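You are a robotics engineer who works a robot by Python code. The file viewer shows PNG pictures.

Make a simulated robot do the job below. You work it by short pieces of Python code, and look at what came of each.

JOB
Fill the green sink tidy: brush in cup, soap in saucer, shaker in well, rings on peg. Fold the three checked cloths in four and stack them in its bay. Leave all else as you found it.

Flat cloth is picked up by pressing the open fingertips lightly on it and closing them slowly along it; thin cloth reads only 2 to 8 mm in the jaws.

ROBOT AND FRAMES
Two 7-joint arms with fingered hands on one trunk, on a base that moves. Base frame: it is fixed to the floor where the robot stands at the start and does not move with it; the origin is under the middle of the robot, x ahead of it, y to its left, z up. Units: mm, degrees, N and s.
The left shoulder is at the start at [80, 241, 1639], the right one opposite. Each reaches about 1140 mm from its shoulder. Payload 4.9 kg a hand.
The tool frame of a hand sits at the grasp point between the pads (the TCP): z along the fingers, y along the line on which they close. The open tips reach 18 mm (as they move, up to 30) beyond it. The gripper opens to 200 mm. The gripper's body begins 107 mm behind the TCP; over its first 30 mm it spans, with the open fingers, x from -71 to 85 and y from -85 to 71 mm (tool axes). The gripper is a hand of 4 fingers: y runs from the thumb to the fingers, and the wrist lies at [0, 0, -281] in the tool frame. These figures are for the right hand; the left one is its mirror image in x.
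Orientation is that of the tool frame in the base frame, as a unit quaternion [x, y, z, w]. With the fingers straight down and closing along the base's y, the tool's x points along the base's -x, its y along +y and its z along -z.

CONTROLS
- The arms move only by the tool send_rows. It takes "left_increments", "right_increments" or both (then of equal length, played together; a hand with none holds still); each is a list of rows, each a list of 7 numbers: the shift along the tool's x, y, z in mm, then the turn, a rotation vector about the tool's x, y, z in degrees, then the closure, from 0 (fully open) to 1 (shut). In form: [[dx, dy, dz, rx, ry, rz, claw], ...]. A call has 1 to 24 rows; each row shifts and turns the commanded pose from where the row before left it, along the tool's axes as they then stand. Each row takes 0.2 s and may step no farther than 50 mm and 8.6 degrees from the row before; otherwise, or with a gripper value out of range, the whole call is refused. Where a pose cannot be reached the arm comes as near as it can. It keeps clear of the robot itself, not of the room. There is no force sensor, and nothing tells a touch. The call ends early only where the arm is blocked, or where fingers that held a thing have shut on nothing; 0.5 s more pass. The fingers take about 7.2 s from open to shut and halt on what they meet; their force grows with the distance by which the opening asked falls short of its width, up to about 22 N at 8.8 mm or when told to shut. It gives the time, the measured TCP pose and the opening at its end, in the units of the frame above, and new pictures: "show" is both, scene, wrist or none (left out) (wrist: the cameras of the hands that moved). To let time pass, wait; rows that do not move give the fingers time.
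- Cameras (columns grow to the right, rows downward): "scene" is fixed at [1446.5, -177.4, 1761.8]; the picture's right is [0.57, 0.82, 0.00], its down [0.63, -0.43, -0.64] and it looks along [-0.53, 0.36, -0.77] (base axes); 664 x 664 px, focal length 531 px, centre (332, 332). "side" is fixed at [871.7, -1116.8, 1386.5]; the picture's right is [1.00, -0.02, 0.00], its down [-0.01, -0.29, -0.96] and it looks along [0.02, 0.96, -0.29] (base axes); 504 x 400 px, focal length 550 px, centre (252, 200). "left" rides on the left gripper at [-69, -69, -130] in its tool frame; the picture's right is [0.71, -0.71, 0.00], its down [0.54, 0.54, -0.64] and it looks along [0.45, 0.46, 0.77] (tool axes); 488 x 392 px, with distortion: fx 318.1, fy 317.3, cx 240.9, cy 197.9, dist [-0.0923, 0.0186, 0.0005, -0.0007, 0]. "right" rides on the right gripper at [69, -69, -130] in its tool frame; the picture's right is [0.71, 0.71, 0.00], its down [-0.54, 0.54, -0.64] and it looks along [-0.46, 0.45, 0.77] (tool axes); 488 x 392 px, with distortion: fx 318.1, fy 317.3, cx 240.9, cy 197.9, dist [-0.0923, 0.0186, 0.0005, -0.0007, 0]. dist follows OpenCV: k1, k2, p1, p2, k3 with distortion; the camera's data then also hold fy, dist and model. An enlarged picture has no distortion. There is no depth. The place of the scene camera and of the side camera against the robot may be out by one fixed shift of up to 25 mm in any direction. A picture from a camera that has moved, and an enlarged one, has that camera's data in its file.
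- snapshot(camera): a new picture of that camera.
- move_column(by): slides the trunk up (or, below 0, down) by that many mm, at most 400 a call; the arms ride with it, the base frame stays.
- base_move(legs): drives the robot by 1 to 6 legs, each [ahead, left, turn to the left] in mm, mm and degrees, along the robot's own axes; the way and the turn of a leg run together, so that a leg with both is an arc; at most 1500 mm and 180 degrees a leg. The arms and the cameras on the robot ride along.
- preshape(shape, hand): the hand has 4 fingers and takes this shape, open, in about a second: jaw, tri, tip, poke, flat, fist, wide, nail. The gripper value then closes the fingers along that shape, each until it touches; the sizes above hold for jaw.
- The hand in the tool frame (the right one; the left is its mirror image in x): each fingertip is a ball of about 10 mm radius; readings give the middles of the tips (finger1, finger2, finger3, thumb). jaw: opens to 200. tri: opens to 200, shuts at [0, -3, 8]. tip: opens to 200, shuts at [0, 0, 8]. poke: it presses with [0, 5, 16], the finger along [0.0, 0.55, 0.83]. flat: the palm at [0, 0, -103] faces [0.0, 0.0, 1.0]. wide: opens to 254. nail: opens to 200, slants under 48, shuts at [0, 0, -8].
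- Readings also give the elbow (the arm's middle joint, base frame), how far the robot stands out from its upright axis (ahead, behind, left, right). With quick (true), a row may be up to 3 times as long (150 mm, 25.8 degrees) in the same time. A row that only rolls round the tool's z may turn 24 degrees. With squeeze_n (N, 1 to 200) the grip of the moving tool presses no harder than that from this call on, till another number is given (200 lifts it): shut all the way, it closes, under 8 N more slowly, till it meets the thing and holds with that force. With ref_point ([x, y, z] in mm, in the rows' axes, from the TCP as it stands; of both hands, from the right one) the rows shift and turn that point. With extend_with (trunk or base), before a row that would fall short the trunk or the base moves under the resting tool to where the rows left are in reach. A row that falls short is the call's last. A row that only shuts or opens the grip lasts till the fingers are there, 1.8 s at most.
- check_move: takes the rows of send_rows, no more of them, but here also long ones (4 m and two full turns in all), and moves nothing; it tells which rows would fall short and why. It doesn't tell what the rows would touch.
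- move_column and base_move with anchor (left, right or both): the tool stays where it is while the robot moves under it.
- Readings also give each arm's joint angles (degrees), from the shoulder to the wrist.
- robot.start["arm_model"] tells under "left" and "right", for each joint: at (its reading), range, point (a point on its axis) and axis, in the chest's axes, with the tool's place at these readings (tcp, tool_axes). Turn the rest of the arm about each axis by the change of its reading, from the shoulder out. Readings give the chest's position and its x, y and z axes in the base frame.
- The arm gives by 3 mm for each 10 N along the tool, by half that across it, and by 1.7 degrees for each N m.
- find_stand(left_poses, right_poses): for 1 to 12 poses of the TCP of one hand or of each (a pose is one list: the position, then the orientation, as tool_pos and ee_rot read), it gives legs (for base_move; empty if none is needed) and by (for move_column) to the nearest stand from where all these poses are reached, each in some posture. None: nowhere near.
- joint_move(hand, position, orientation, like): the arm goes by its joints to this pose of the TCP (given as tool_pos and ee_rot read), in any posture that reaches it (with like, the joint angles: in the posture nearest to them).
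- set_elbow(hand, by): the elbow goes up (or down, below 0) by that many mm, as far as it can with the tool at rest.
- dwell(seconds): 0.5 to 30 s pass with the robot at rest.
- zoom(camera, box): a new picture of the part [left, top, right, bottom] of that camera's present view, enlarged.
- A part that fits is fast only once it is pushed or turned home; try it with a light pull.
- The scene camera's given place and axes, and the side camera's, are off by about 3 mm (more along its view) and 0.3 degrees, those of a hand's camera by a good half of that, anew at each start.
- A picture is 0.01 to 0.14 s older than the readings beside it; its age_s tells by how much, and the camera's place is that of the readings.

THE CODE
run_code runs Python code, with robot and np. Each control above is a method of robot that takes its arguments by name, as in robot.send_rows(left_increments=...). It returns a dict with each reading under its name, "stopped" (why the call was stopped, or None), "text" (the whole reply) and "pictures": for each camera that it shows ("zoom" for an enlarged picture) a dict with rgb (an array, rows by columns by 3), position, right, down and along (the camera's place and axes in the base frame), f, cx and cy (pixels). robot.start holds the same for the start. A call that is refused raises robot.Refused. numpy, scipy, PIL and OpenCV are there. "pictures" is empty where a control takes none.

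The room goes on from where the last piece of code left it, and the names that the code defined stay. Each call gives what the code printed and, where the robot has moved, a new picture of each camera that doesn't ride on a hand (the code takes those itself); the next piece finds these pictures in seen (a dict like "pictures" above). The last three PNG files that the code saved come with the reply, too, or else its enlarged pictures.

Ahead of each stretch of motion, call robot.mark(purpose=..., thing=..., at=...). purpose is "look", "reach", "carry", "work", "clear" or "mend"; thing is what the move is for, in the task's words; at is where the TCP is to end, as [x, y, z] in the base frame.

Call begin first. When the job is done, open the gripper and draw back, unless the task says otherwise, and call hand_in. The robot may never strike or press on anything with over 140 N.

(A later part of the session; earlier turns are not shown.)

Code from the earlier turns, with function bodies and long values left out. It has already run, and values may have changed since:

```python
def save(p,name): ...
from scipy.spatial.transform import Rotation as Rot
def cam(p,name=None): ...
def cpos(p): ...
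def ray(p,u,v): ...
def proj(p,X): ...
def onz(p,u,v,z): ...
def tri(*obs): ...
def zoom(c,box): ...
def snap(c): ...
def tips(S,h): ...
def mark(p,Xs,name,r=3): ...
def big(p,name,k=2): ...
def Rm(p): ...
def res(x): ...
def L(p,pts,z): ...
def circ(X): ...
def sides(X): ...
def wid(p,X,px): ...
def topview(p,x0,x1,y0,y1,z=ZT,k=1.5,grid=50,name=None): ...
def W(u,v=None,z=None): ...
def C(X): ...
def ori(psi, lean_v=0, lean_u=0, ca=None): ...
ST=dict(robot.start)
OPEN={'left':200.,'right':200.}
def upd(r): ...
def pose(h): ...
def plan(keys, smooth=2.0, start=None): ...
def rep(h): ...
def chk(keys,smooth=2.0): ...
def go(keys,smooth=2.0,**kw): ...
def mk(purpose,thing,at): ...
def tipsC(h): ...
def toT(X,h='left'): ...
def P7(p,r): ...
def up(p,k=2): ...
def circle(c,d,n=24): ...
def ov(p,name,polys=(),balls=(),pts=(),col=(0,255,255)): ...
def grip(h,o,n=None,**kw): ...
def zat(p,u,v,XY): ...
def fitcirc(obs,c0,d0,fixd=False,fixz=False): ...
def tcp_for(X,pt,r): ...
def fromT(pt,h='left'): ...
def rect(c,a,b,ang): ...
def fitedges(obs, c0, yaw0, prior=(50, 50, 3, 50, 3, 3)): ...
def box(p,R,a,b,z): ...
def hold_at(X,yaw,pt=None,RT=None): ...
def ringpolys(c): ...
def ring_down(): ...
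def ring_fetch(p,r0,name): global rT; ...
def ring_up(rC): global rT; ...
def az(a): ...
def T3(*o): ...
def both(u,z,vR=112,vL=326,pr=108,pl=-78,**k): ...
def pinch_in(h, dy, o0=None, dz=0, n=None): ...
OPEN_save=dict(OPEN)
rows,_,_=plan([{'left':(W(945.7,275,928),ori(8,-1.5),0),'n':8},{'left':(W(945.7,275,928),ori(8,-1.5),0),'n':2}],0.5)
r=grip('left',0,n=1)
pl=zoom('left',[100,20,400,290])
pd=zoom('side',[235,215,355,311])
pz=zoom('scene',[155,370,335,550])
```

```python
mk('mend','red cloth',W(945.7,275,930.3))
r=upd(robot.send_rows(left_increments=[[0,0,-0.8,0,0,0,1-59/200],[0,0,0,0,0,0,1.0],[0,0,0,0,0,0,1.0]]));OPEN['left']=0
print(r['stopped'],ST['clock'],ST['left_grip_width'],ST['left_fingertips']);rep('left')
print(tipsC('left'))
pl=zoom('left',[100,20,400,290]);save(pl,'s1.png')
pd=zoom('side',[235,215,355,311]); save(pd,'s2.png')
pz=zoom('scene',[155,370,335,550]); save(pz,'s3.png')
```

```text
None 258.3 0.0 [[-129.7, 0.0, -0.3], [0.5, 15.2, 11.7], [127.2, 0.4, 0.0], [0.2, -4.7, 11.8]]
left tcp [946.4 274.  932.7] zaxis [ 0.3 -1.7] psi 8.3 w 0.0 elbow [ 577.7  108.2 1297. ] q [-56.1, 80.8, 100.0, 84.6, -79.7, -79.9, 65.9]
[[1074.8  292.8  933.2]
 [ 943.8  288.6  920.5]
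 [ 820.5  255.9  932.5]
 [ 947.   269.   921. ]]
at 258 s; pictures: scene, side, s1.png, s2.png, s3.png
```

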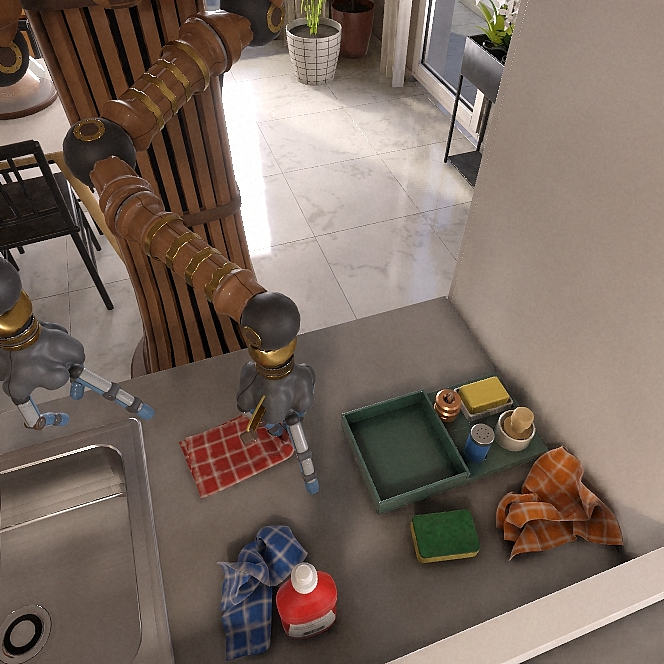

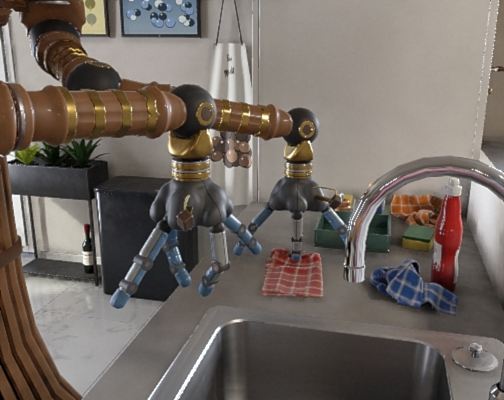

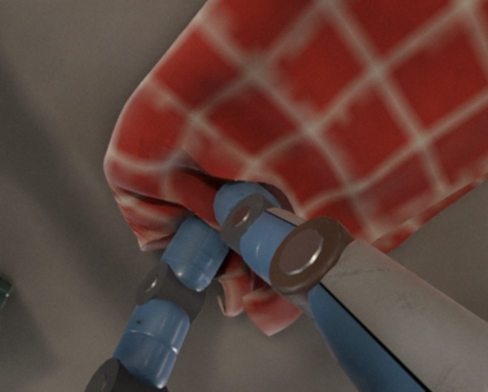

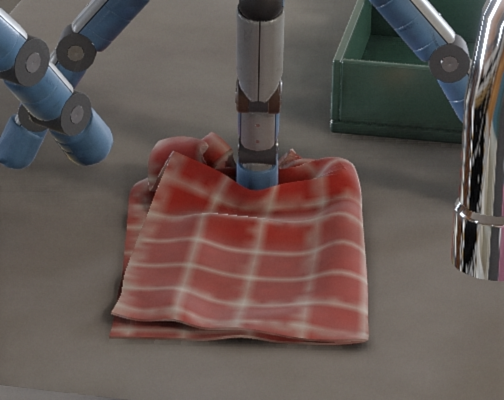

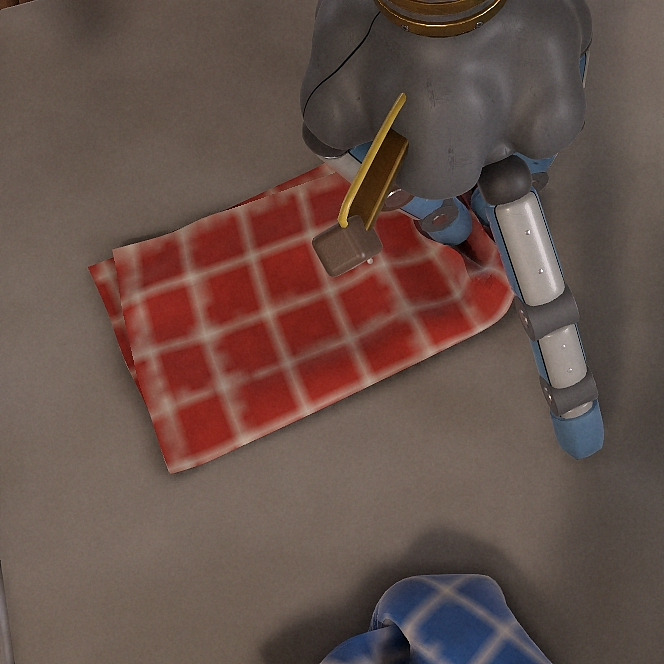

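```python
mk('carry','red cloth',W(947,270,1005))
go([{'left':(W(946.5,273,945),ori(8,-1),None),'v':8},{'left':(W(947,270,1005),ori(6,0),None),'v':18}])
print(ST['left_fingertips'])
pl=zoom('left',[100,20,400,290]);save(pl,'s1.png')
pd=zoom('side',[235,195,355,311]); save(pd,'s2.png')
pz=zoom('scene',[155,370,335,550]); save(pz,'s3.png')
```

```text
rows 7 t 260.1
left tcp [ 946.7  270.8 1001.2] zaxis [-0.2  0.2] psi 6.1 w 0.0 elbow [ 572.3   97.4 1329. ] q [-57.5, 84.4, 95.5, 86.3, -84.7, -84.3, 64.8]
[[-116.2, -0.3, 6.5], [0.5, 15.2, 11.7], [114.4, -0.1, 6.3], [0.2, -4.7, 11.8]]
at 261 s; pictures: scene, side, s1.png, s2.png, s3.png
```

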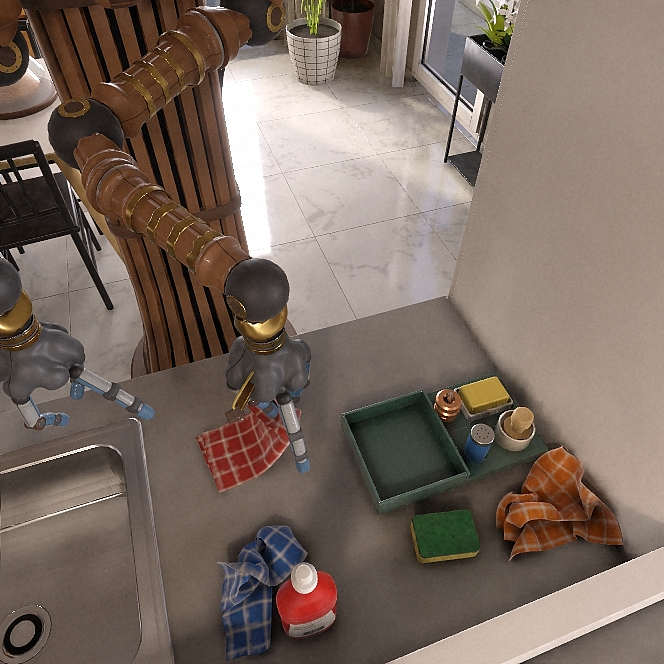

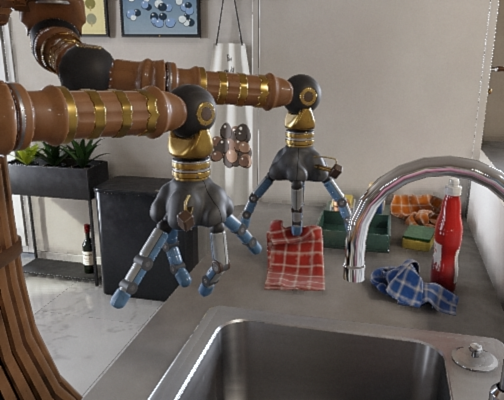

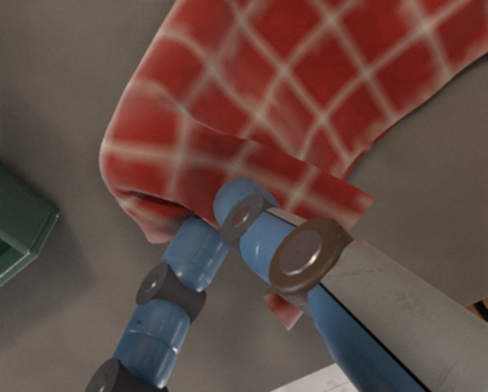

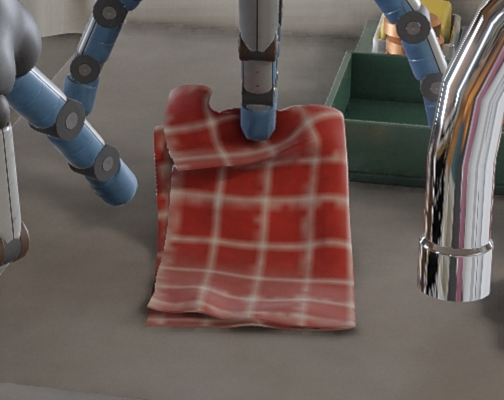

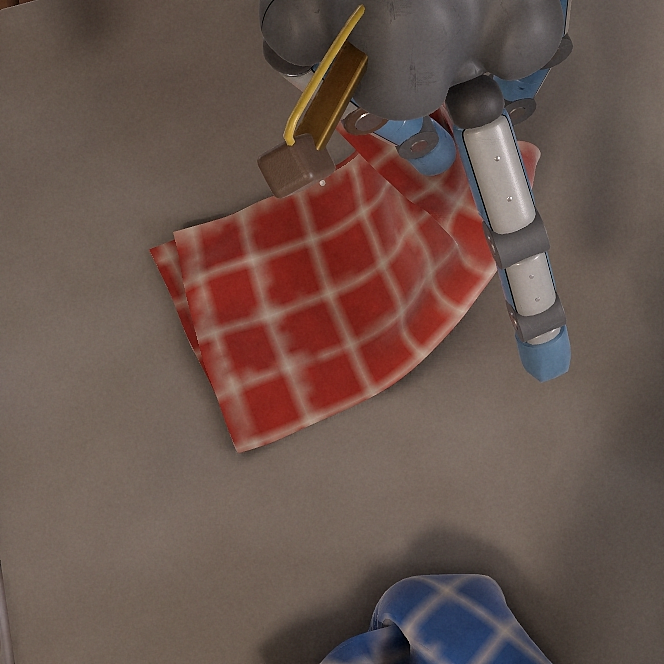

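```python
mk('work','red cloth',W(945,335,1130))
go([{'left':(W(946,280,1070),ori(3),None),'v':25},{'left':(W(945,335,1130),ori(0),None),'v':25}])
print(ST['left_fingertips'])
pl=zoom('left',[100,20,400,290]);save(pl,'s1.png')
pd=zoom('side',[225,150,375,300]); save(pd,'s2.png')
pz=zoom('scene',[175,330,375,530]); save(pz,'s3.png')
```

```text
rows 9 t 263.1
left tcp [ 944.9  335.1 1130.6] zaxis [-0.2 -0.1] psi 0.2 w 0.0 elbow [ 594.5  114.8 1399. ] q [-53.8, 93.3, 88.4, 90.6, -93.1, -91.8, 51.4]
[[-116.2, -0.3, 6.5], [0.8, 15.0, 11.1], [114.4, -0.1, 6.3], [0.2, -4.7, 11.8]]
at 264 s; pictures: scene, side, s1.png, s2.png, s3.png
```

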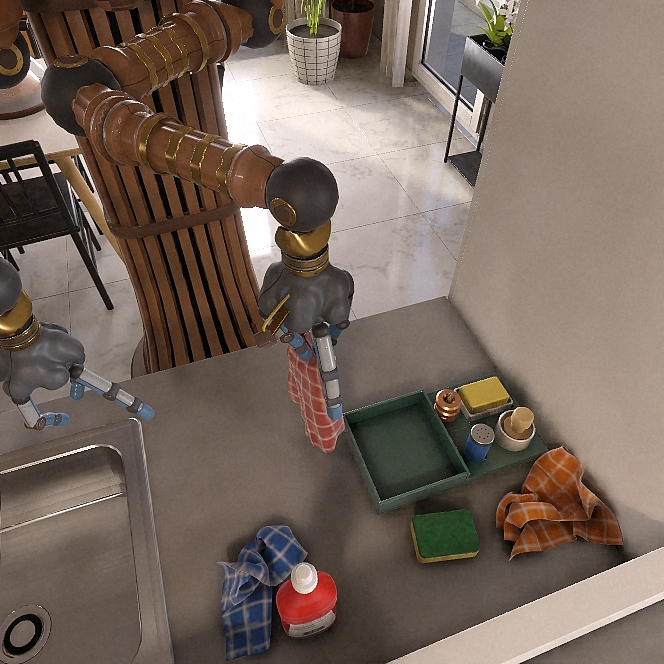

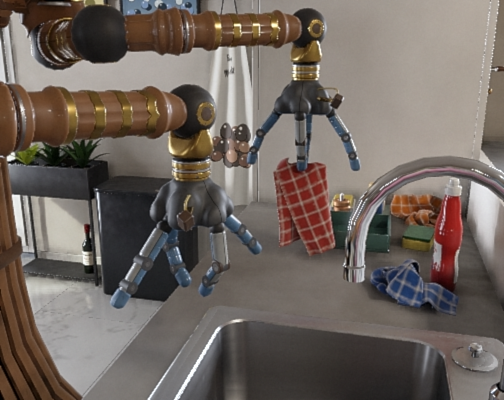

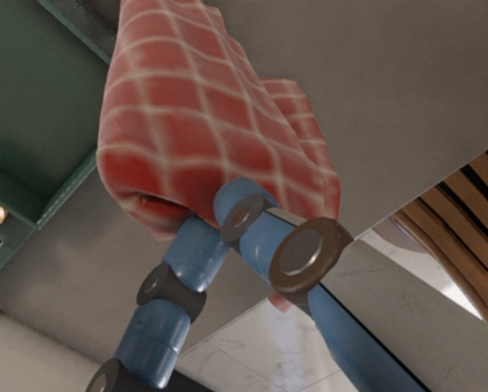

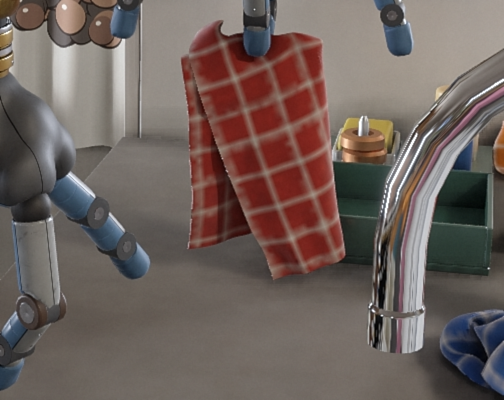

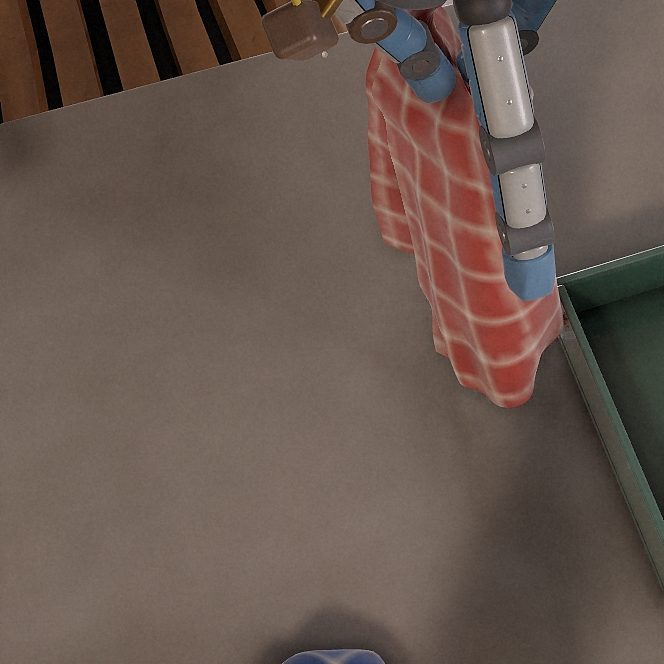

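```python
Cc=T3((pd,190,248),(pz,385,248))
Bc=T3((pd,273,277),(pz,436,350))
for h in('left','right'):
    print(h,[j['range'] for j in robot.start['arm_model'][h]['joints']] if 'joints' in robot.start['arm_model'][h] else robot.start['arm_model'][h])
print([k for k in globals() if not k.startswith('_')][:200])
```

```text
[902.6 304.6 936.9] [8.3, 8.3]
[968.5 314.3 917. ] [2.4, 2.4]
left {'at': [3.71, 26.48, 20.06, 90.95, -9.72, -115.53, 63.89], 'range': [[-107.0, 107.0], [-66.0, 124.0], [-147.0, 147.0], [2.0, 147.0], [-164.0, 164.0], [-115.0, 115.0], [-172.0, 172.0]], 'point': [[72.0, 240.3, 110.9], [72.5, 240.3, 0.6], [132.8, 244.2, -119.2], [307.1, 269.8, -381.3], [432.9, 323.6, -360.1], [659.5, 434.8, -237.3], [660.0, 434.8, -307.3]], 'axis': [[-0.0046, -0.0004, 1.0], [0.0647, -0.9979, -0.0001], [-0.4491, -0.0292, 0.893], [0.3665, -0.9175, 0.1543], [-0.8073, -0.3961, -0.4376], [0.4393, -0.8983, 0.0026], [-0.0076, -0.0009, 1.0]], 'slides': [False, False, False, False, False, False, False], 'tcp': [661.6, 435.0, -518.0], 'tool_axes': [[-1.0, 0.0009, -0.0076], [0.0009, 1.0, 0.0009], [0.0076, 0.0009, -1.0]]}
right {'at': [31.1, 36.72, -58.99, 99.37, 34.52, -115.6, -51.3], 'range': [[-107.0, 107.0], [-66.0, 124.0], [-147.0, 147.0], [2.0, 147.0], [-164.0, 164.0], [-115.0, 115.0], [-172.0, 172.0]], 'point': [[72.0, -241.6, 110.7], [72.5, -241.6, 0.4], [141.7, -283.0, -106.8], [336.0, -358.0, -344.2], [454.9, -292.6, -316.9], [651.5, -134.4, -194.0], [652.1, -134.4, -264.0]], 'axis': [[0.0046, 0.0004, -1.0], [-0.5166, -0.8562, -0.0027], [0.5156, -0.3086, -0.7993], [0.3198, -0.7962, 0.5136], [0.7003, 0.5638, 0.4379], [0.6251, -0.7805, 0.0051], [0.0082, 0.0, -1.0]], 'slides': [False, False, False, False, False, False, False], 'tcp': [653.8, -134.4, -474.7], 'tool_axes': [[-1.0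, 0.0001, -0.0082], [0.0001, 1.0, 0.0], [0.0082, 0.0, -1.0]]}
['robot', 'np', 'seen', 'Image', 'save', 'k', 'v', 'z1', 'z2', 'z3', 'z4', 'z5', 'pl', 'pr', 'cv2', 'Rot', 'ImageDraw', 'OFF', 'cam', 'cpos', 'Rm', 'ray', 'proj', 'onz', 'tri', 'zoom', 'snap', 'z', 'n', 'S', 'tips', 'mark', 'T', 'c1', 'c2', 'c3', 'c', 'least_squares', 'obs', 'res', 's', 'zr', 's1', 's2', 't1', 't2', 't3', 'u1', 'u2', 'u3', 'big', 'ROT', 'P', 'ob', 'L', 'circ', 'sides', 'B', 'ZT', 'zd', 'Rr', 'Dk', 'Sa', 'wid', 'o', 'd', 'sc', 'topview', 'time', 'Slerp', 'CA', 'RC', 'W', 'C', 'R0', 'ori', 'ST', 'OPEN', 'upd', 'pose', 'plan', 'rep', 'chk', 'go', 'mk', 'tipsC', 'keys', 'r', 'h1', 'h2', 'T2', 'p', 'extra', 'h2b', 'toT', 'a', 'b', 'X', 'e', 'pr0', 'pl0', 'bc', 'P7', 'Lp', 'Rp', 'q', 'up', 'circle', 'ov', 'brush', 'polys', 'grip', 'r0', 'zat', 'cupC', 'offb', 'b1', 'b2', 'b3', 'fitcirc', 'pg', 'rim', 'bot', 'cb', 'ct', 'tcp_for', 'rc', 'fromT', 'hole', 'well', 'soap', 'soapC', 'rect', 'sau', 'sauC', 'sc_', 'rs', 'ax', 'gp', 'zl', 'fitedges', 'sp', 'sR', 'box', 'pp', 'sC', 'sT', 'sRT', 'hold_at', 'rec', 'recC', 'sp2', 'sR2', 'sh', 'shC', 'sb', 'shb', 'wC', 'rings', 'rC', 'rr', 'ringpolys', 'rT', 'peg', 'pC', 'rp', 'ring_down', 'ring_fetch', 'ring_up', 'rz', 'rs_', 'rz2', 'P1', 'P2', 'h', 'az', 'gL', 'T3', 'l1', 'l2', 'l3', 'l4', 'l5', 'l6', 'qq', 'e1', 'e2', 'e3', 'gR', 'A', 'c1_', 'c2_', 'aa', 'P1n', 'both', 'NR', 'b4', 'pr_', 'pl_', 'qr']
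at 264 s; pictures: none, as the robot has not moved
```

```python
def lean(psi,a,roll=0): return ori(psi)*Rot.from_euler('y',-a,degrees=True)*Rot.from_euler('z',roll,degrees=True)
def handpts(p,r,o,h):
    # spheres (centre, radius) roughly covering the hand in tip shape
    P=[]
    def seg(a,b,ra,rb,n=8):
        for t in np.linspace(0,1,n): P.append([*(np.array(a)*(1-t)+np.array(b)*t),ra*(1-t)+rb*t])
    for s in(1,-1):
        if o>5: seg([146*s,0,-13],[50*s,0,-105],11,14)
        seg([116*s,0,6],[50*s,0,-105],11,14) if o<30 else None
        y=o/2+10
        seg([0,s*y,8],[0,s*(y*0.5+62),-42],10,14,5);seg([0,s*(y*0.5+62),-42],[0,s*52,-110],14,14,5)
    P.append([0,0,-145,62]);P.append([0,0,-200,45]);P.append([0,0,-281,52])
    P.append([69 if h=='right' else -69,-69,-130,22])
    P=np.array(P);return p+r.apply(P[:,:3]),P[:,3]
def clear2(L,R):
    a,ra=handpts(*L,'left');b,rb=handpts(*R,'right')
    d=np.linalg.norm(a[:,None]-b[None],axis=2)-ra[:,None]-rb[None]
    return d.min(),(a[:,2]-ra).min(),(b[:,2]-rb).min()
def sim(keys,smooth=2.0):
    rows,_,_=plan(keys,smooth);cur={h:[*pose(h),OPEN[h]] for h in('left','right')};out=[]
    for i in range(len(next(iter(rows.values())))):
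        for h in rows:
            w=rows[h][i];p,r,_=cur[h];cur[h]=[p+r.apply(w[:3]),r*Rot.from_rotvec(np.radians(w[3:6])),200*(1-w[6])]
        out.append(clear2(cur['left'],cur['right']))
    out=np.array(out);print('gap',np.round(out[:,0]).astype(int).tolist(),'lowest',np.round(out[:,1:].min(0)))
for roll in(-20,20):
    keys=[{'left':(W(930,240,1285),ori(60),None),'right':(W(872,95,1100),lean(60,85,roll),66),'v':30},{'right':(W(929,198,1115),lean(60,85,roll),66)}]
    sim(keys);print(C(W(929,198,1115)+lean(60,85,roll).apply([-146,0,-13])))
    chk(keys)
```

```text
gap [226, 209, 189, 172, 150, 122, 97, 74, 54, 40, 34, 33, 25, 32, 38, 28] lowest [1116.  945.]
[ 885.3  222.1 1252.8]
rows 16
every row is in reach
left fingertips at the last pose, as now bent (base frame): [[1041.0, 74.0, 1279.0], [948.0, 2.0, 1274.0], [877.0, -89.0, 1278.0], [963.0, -12.0, 1274.0]]
right fingertips at the last pose, as now bent (base frame): [[967.0, -103.0, 979.0], [939.0, -28.0, 1105.0], [914.0, -14.0, 1252.0], [972.0, -60.0, 1122.0]]
gap [227, 211, 192, 176, 163, 154, 141, 125, 111, 97, 84, 71, 59, 59, 54, 47] lowest [1116.  945.]
[ 971.7  172.2 1252.8]
rows 16
every row is in reach
left fingertips at the last pose, as now bent (base frame): [[1041.0, 74.0, 1279.0], [948.0, 2.0, 1274.0], [877.0, -89.0, 1278.0], [963.0, -12.0, 1274.0]]
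right fingertips at the last pose, as now bent (base frame): [[897.0, -32.0, 978.0], [940.0, -27.0, 1121.0], [984.0, -85.0, 1252.0], [971.0, -61.0, 1105.0]]
at 266 s; pictures: scene, side
```

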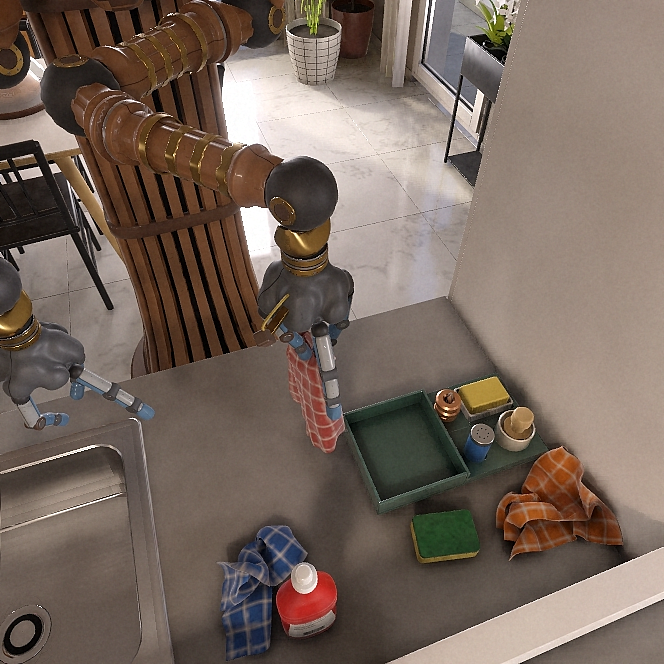

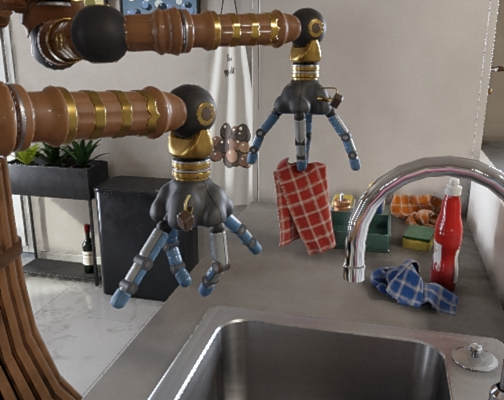

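```python
mk('mend','red cloth',W(872,95,1100))
go([{'left':(W(930,240,1285),ori(60),None),'right':(W(872,95,1100),lean(60,85,20),66),'v':30}])
robot.dwell(seconds=0.5)
pr=snap('right');save(up(pr,2),'s1.png')
pd=zoom('side',[205,90,375,260]); save(pd,'s2.png')
pz=zoom('scene',[100,280,320,500]); save(pz,'s3.png')
```

```text
rows 13 t 268.7
left tcp [ 928.7  240.2 1284.5] zaxis [0.3 0.1] psi 59.5 w 0.0 elbow [ 550.1   91.5 1476. ] q [-60.3, 102.1, 79.5, 84.3, -100.9, -101.1, 121.4]
right tcp [ 873.1   95.4 1099.4] zaxis [29.9 59.6] psi 58.1 w 65.5 elbow [ 364.  -295.9 1011. ] q [87.6, 35.8, -95.1, 119.5, 94.1, -41.9, -121.0]
at 270 s; pictures: scene, side, s1.png, s2.png, s3.png
```

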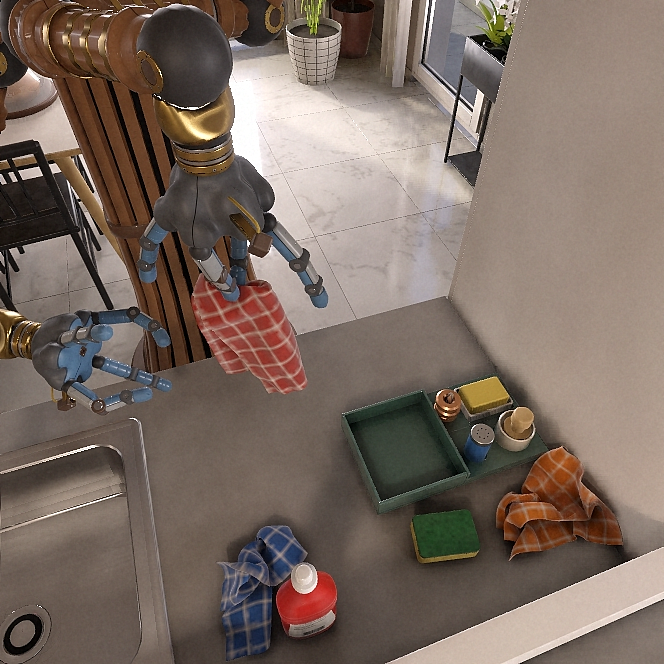

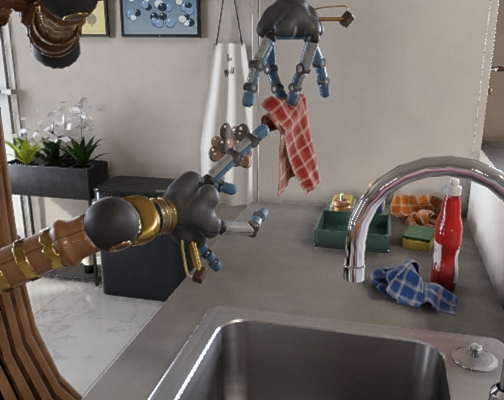

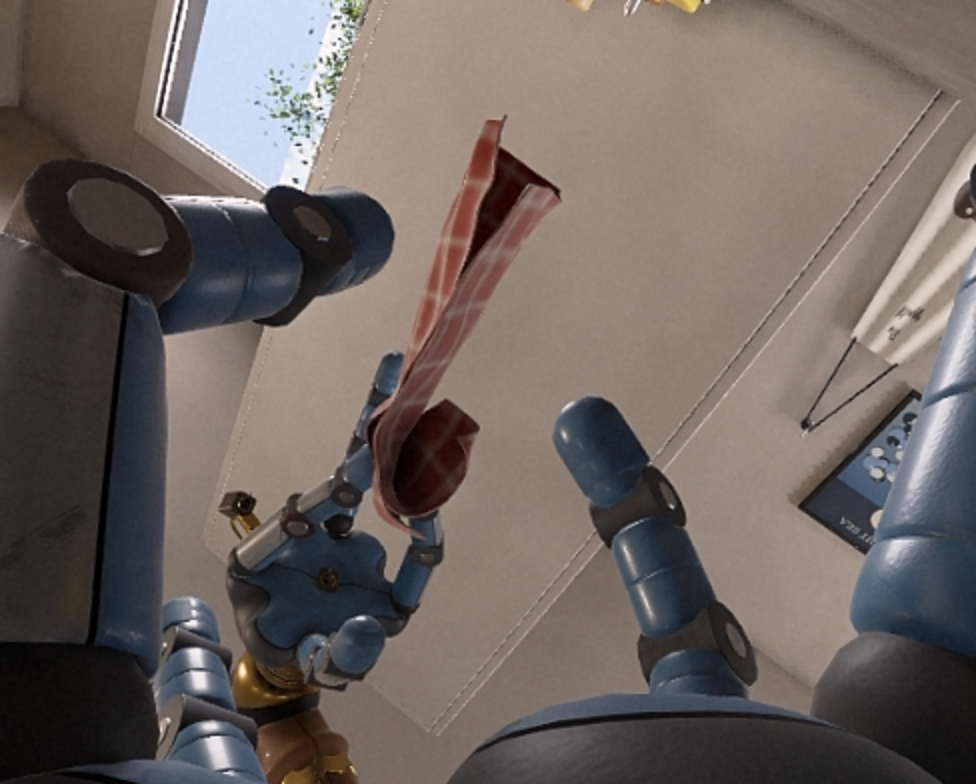

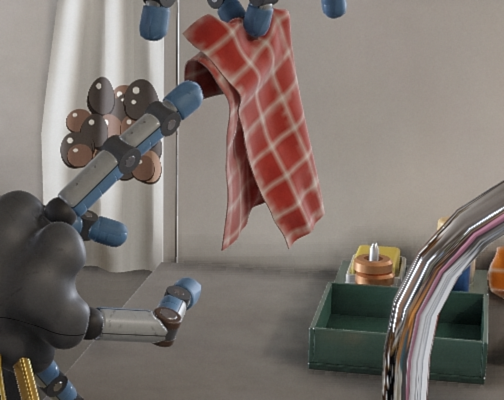

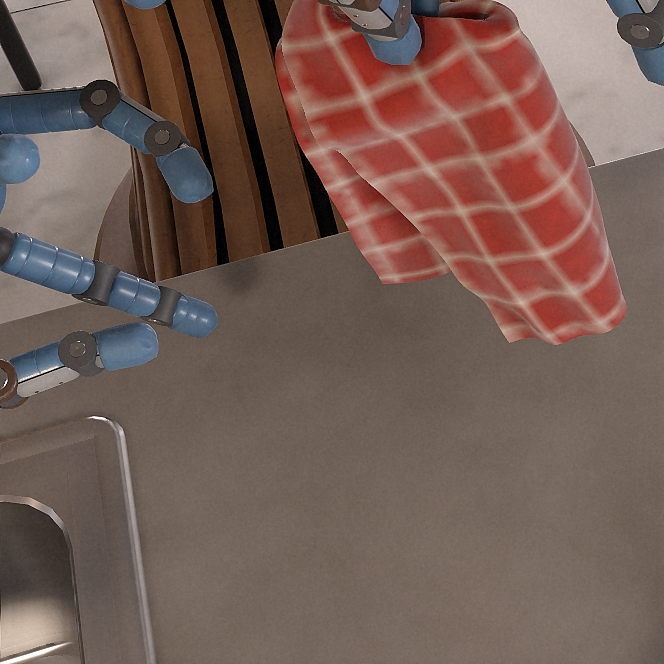

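```python
pr2=up(pr,2)
Cc=T3((pd,222,251),(pz,383,284))
T3((pd,222,251),(pz,383,284),(pr2,560,197))
T3((pd,222,251),(pz,383,284),(pr2,530,185))
Bc=T3((pd,290,250),(pz,510,343))
T3((pd,290,250),(pz,510,343),(pr2,487,120))
print(proj(pr2,W(*Cc)),proj(pr2,W(*Bc)))
pq=zoom('right',[210,40,320,128]);save(pq,'s1.png')
pd2=zoom('side',[265,160,315,200]); save(pd2,'s2.png')
pz2=zoom('scene',[205,335,275,405]); save(pz2,'s3.png')
```

```text
[ 913.9  206.1 1080.7] [0.2, 0.2]
[ 909.7  208.4 1078.9] [3.9, 3.0, 5.6]
[ 915.   205.6 1081. ] [0.9, 1.1, 1.6]
[ 965.   260.5 1070.4] [0.5, 0.5]
[ 966.6  258.6 1073.9] [3.2, 1.7, 3.1]
[536.1 188.2] [498.5 109.7]
at 270 s; pictures: s1.png, s2.png, s3.png
```

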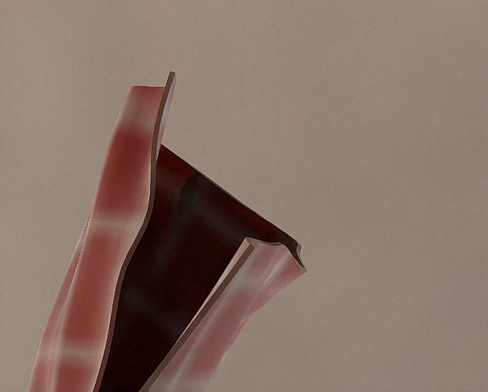

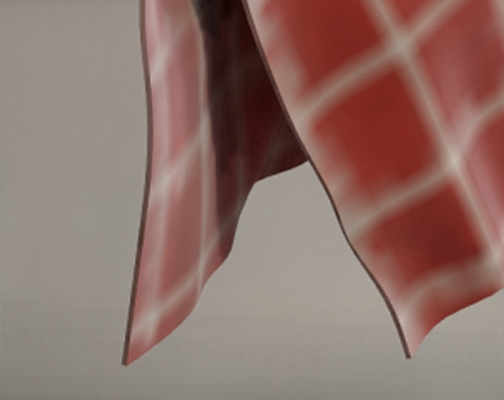

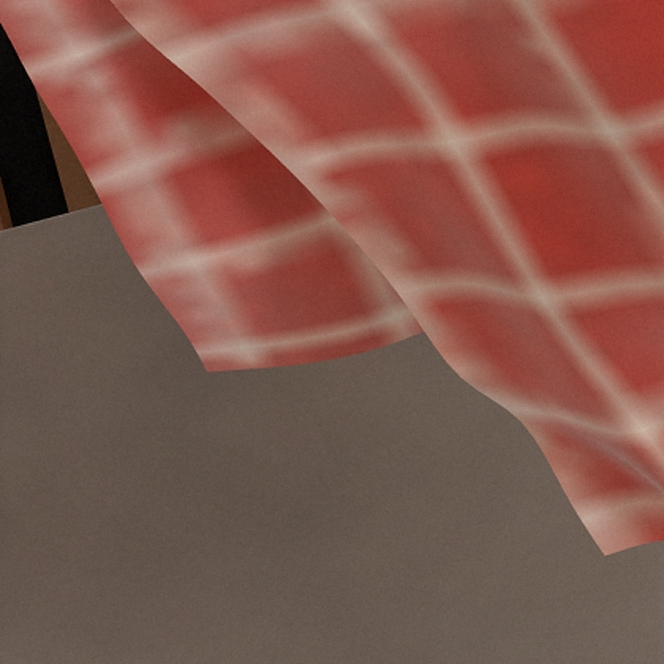

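```python
c0=T3((pd2,125,365),(pz2,206,372),(pq,246,238))
c1=T3((pd2,228,252),(pz2,400,340),(pq,305,268))
c2=T3((pd2,146,200),(pz2,100,196))
c3=T3((pd2,205,135),(pz2,150,165))
e1=(c1-c0)/np.linalg.norm(c1-c0);e2=(c2-c0)/np.linalg.norm(c2-c0);nn=np.cross(e1,e2);nn/=np.linalg.norm(nn)
print(e1,e2,nn,np.linalg.norm(c1-c0),np.linalg.norm(c2-c0),np.degrees(np.arccos(e1@e2)))
g=c0+19*e1+19*e2;print(g)
```

```text
[ 914.8  205.6 1081. ] [0.6, 0.7, 1.2]
[ 921.7  242.7 1091. ] [8.2, 6.0, 9.5]
[ 914.3  196.6 1122.8] [6.9, 6.9]
[ 923.2  205.4 1135.7] [8.4, 8.4]
[0.2 1.  0.3] [-0.  -0.2  1. ] [ 1.  -0.2 -0. ] 39.04061494820073 42.77345807774821 87.23059556184381
[ 917.9  219.7 1104.4]
at 270 s; pictures: none, as the robot has not moved
```

```python
c1=T3((pd2,203,288),(pz2,410,338))
c2=T3((pd2,146,200),(pz2,143,272))
c3=T3((pd2,146,55),(pz2,100,190))
e1=(c1-c0)/np.linalg.norm(c1-c0);e2=(c2-c0)/np.linalg.norm(c2-c0);nn=np.cross(e1,e2);nn/=np.linalg.norm(nn)
np.set_printoptions(precision=2,suppress=True)
print(e1,e2,nn,np.linalg.norm(c1-c0),np.linalg.norm(c2-c0),np.degrees(np.arccos(e1@e2)))
g=c0+19*e1+19*e2;print(g)
ov(pq,'s1.png',pts=[W(*a) for a in(c0,c1,c2,c3,g)])
```

```text
[ 924.   239.2 1089. ] [0.2, 0.2]
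[ 918.8  200.2 1117.6] [0.1, 0.1]
[ 920.7  197.1 1146.5] [2.2, 2.2]
[0.26 0.94 0.22] [ 0.11 -0.15  0.98] [ 0.96 -0.23 -0.14] 35.79248584381223 37.22938235690341 83.58486482754503
[ 921.76  220.68 1103.92]
at 270 s; pictures: s1.png
```

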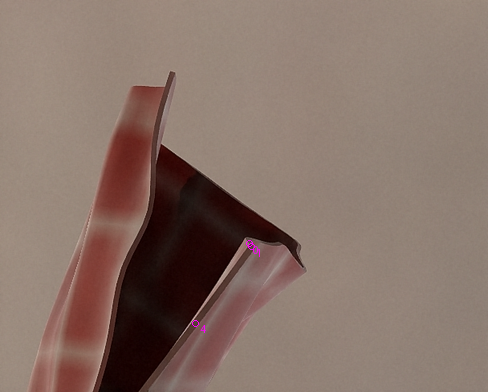

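```python
rR=lean(70,85,18);pR=W(*g)-rR.apply([0,0,9])
keys=[{'right':(pR-rR.apply([0,0,45]),rR,44),'v':30},{'right':(pR,rR,36),'v':18}]
sim(keys)
mk('mend','red cloth',pR)
go(keys)
pr=zoom('right',[100,20,400,290]);save(pr,'s1.png')
pd=zoom('side',[240,120,340,200]); save(pd,'s2.png')
pz=zoom('scene',[160,290,320,450]); save(pz,'s3.png')
```

```text
gap [68, 61, 54, 53, 55, 54, 43, 36, 34] lowest [1266.  953.]
rows 9 t 272.3
right tcp [ 918.25  211.88 1104.8 ] zaxis [20.  69.3] psi 68.3 w 36.3 elbow [ 482.6 -267.2 1033. ] q [61.6, 39.3, -83.4, 108.2, 98.6, -39.8, -125.4]
at 272 s; pictures: scene, side, s1.png, s2.png, s3.png
```

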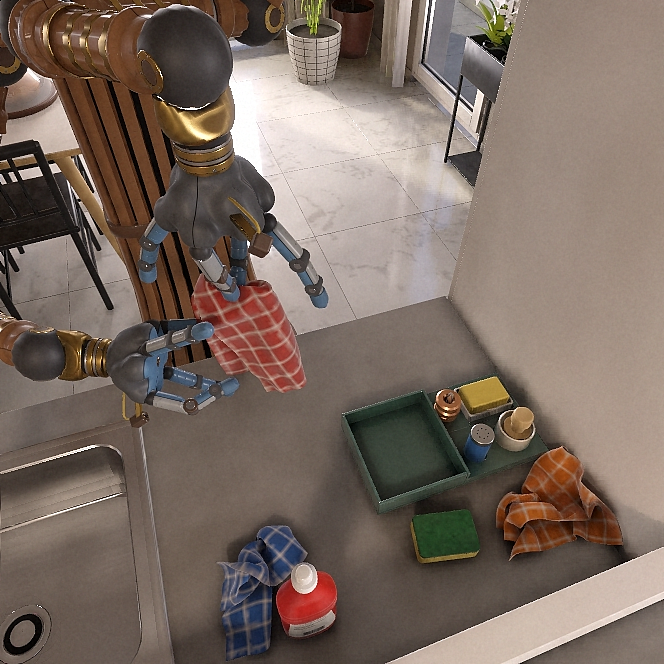

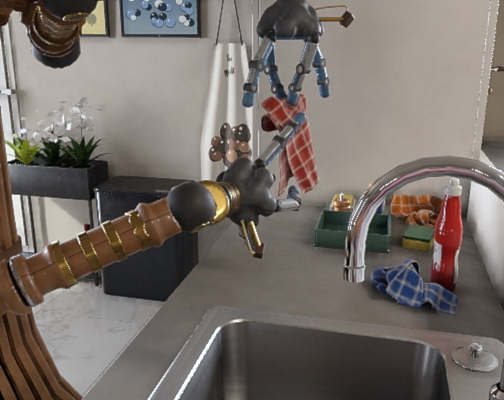

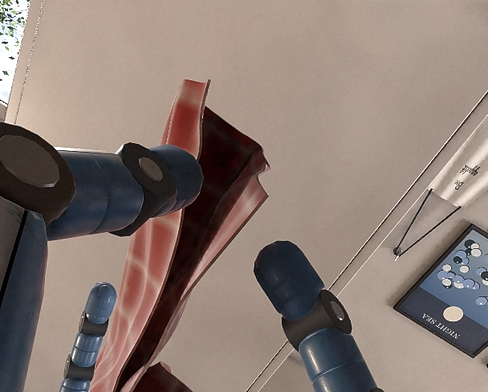

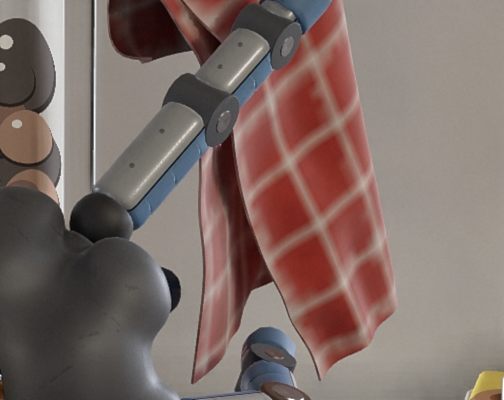

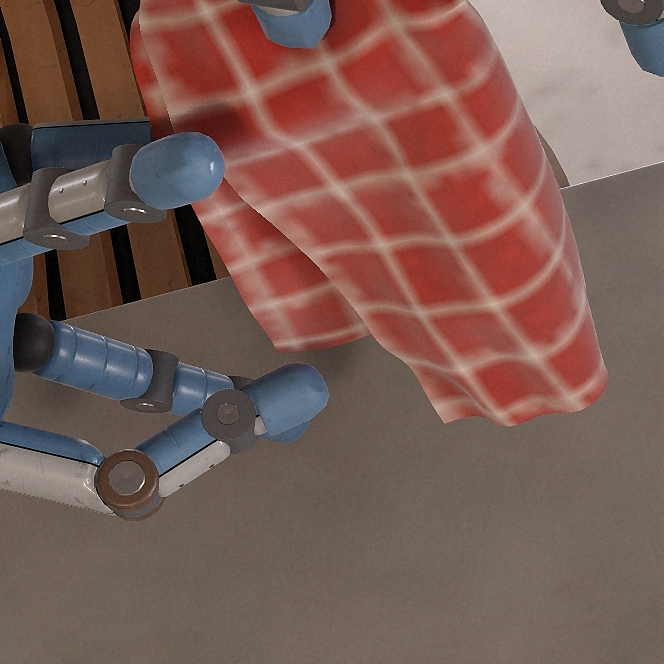

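```python
grip('right',0,n=1)
pr=zoom('right',[100,20,400,290]);save(pr,'s1.png')
pd=zoom('side',[240,130,340,210]); save(pd,'s2.png')
pz=zoom('scene',[190,330,280,420]); save(pz,'s3.png')
```

```text
grip None 275.0 0.0 [[131.3, 0.3, -2.0], [-2.2, 10.7, 13.1], [-131.9, 0.2, -2.0], [-0.1, -4.1, 9.8]]
at 276 s; pictures: scene, side, s1.png, s2.png, s3.png
```

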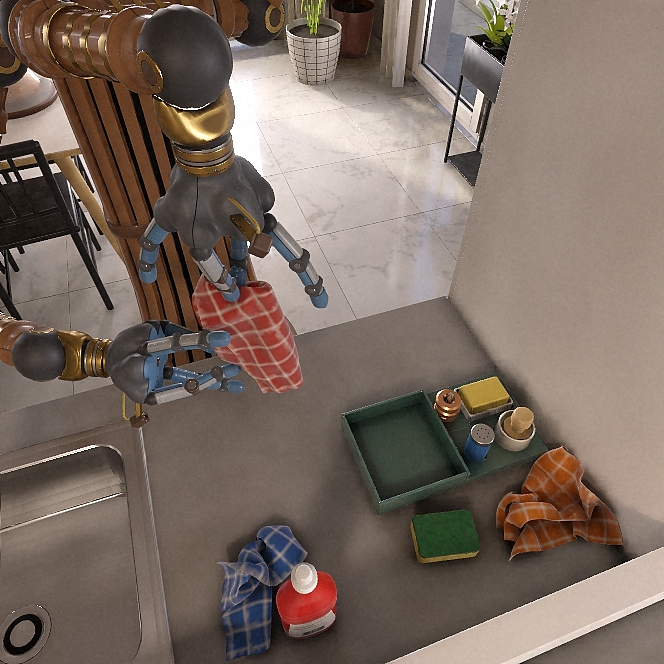

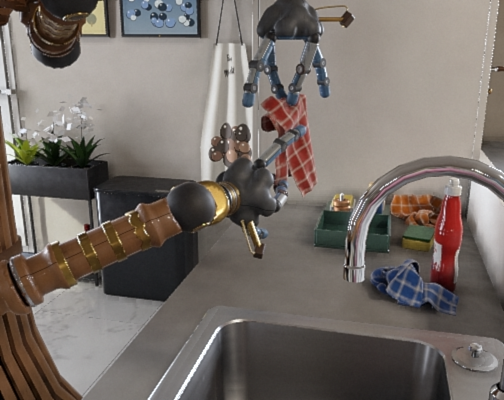

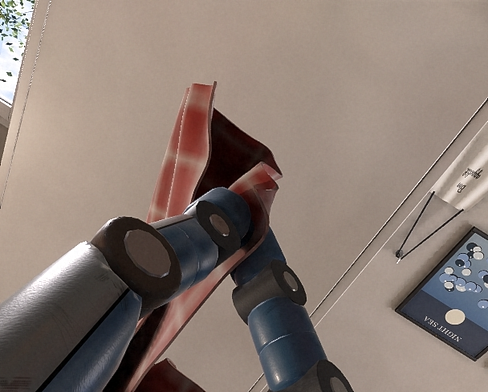

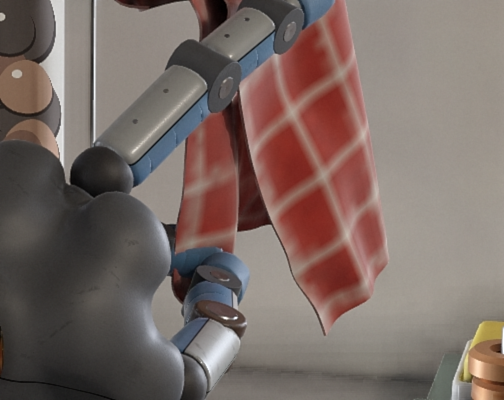

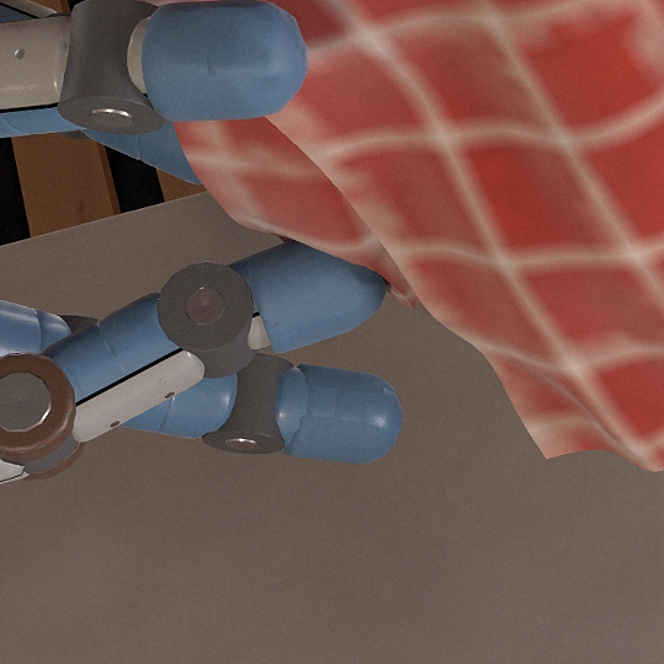

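```python
k1=[{'left':(W(935,310,1260),ori(60),None),'right':(W(912,205,1125),lean(72,78,14),None),'v':30},
    {'left':(W(935,345,1225),ori(58),None),'right':(W(905,195,1165),lean(76,64,10),None),'v':30}]
sim(k1)
k2=k1+[{'left':(W(935,350,1228),ori(58),30),'right':(W(905,195,1165),lean(76,64,10),None)},
    {'left':(W(900,420,1225),ori(10),55),'right':(W(885,130,1260),lean(92,25,0),None),'v':30},
    {'left':(W(850,380,1160),lean(-65,55),66),'right':(W(880,110,1290),lean(100,5,0),None),'v':30}]
sim(k2);chk(k2)
```

```text
gap [44, 43, 48, 40, 37, 34, 33] lowest [1207.  986.]
gap [44, 43, 49, 38, 36, 33, 34, 34, 35, 35, 42, 52, 63, 64, 68, 75, 82, 84, 82, 83, 88, 95, 104, 111, 119, 103, 88, 77, 71, 70] lowest [1037.  986.]
rows 30
every row is in reach
left fingertips at the last pose, as now bent (base frame): [[932.0, 78.0, 1251.0], [935.0, 142.0, 1155.0], [908.0, 208.0, 1062.0], [916.0, 138.0, 1153.0]]
right fingertips at the last pose, as now bent (base frame): [[870.0, -236.0, 1272.0], [869.0, -113.0, 1276.0], [889.0, -7.0, 1292.0], [882.0, -121.0, 1279.0]]
at 276 s; pictures: scene, side
```

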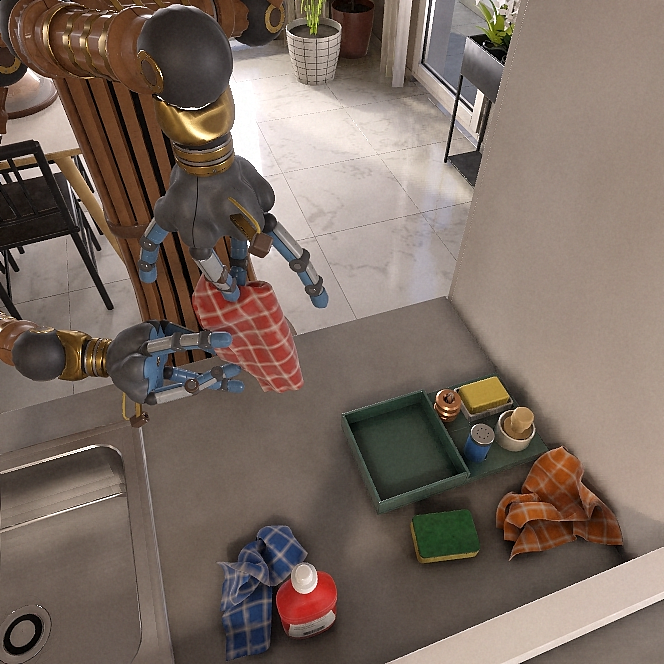

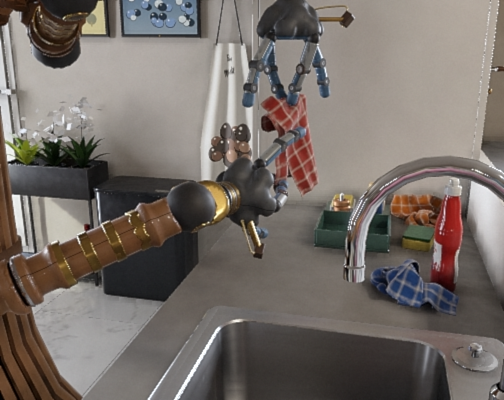

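```python
mk('mend','red cloth',W(935,345,1225))
go(k1)
grip('left',30,n=1)
mk('mend','red cloth',W(880,110,1290))
go([{'left':(W(900,420,1225),ori(10),55),'right':(W(885,130,1260),lean(92,25,0),None),'v':30},
    {'left':(W(850,390,1160),lean(-60,50),66),'right':(W(880,110,1290),lean(100,5,0),None),'v':30}])
robot.dwell(seconds=0.5)
pl=snap('left');save(up(pl,2),'s1.png')
pd=zoom('side',[160,70,410,270]); save(pd,'s2.png')
pz=zoom('scene',[40,230,320,510]); save(pz,'s3.png')
```

```text
rows 7 t 278.3
left tcp [ 934.29  345.59 1225.2 ] zaxis [ 0.1 -0.1] psi 58.4 w 0.0 elbow [ 591.06  120.07 1453.  ] q [-53.8, 99.2, 83.2, 90.9, -99.0, -96.7, 108.4]
right tcp [ 905.46  195.1  1163.9 ] zaxis [12.4 60.8] psi 71.6 w 0.0 elbow [ 571.32 -335.57 1170.  ] q [55.5, 61.6, -79.9, 112.7, 93.9, -50.6, -109.1]
grip None 279.6 29.6 [[-144.9, 0.0, -12.4], [-0.4, 25.0, 8.4], [146.0, 0.3, -13.2], [-0.2, -24.8, 8.3]]
rows 19 t 284.0
left tcp [ 849.93  391.52 1160.3 ] zaxis [ 22.3 -41.6] psi -60.2 w 64.0 elbow [ 650.15  212.51 1507.  ] q [-39.3, 108.6, 107.4, 124.3, -67.5, -106.9, -54.8]
right tcp [ 879.63  111.05 1289.8 ] zaxis [-0.8  4.7] psi 100.0 w 0.0 elbow [ 678.48 -260.26 1485.  ] q [37.5, 102.9, -77.0, 98.8, 107.4, -96.6, -123.6]
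at 286 s; pictures: scene, side, s1.png, s2.png, s3.png
```

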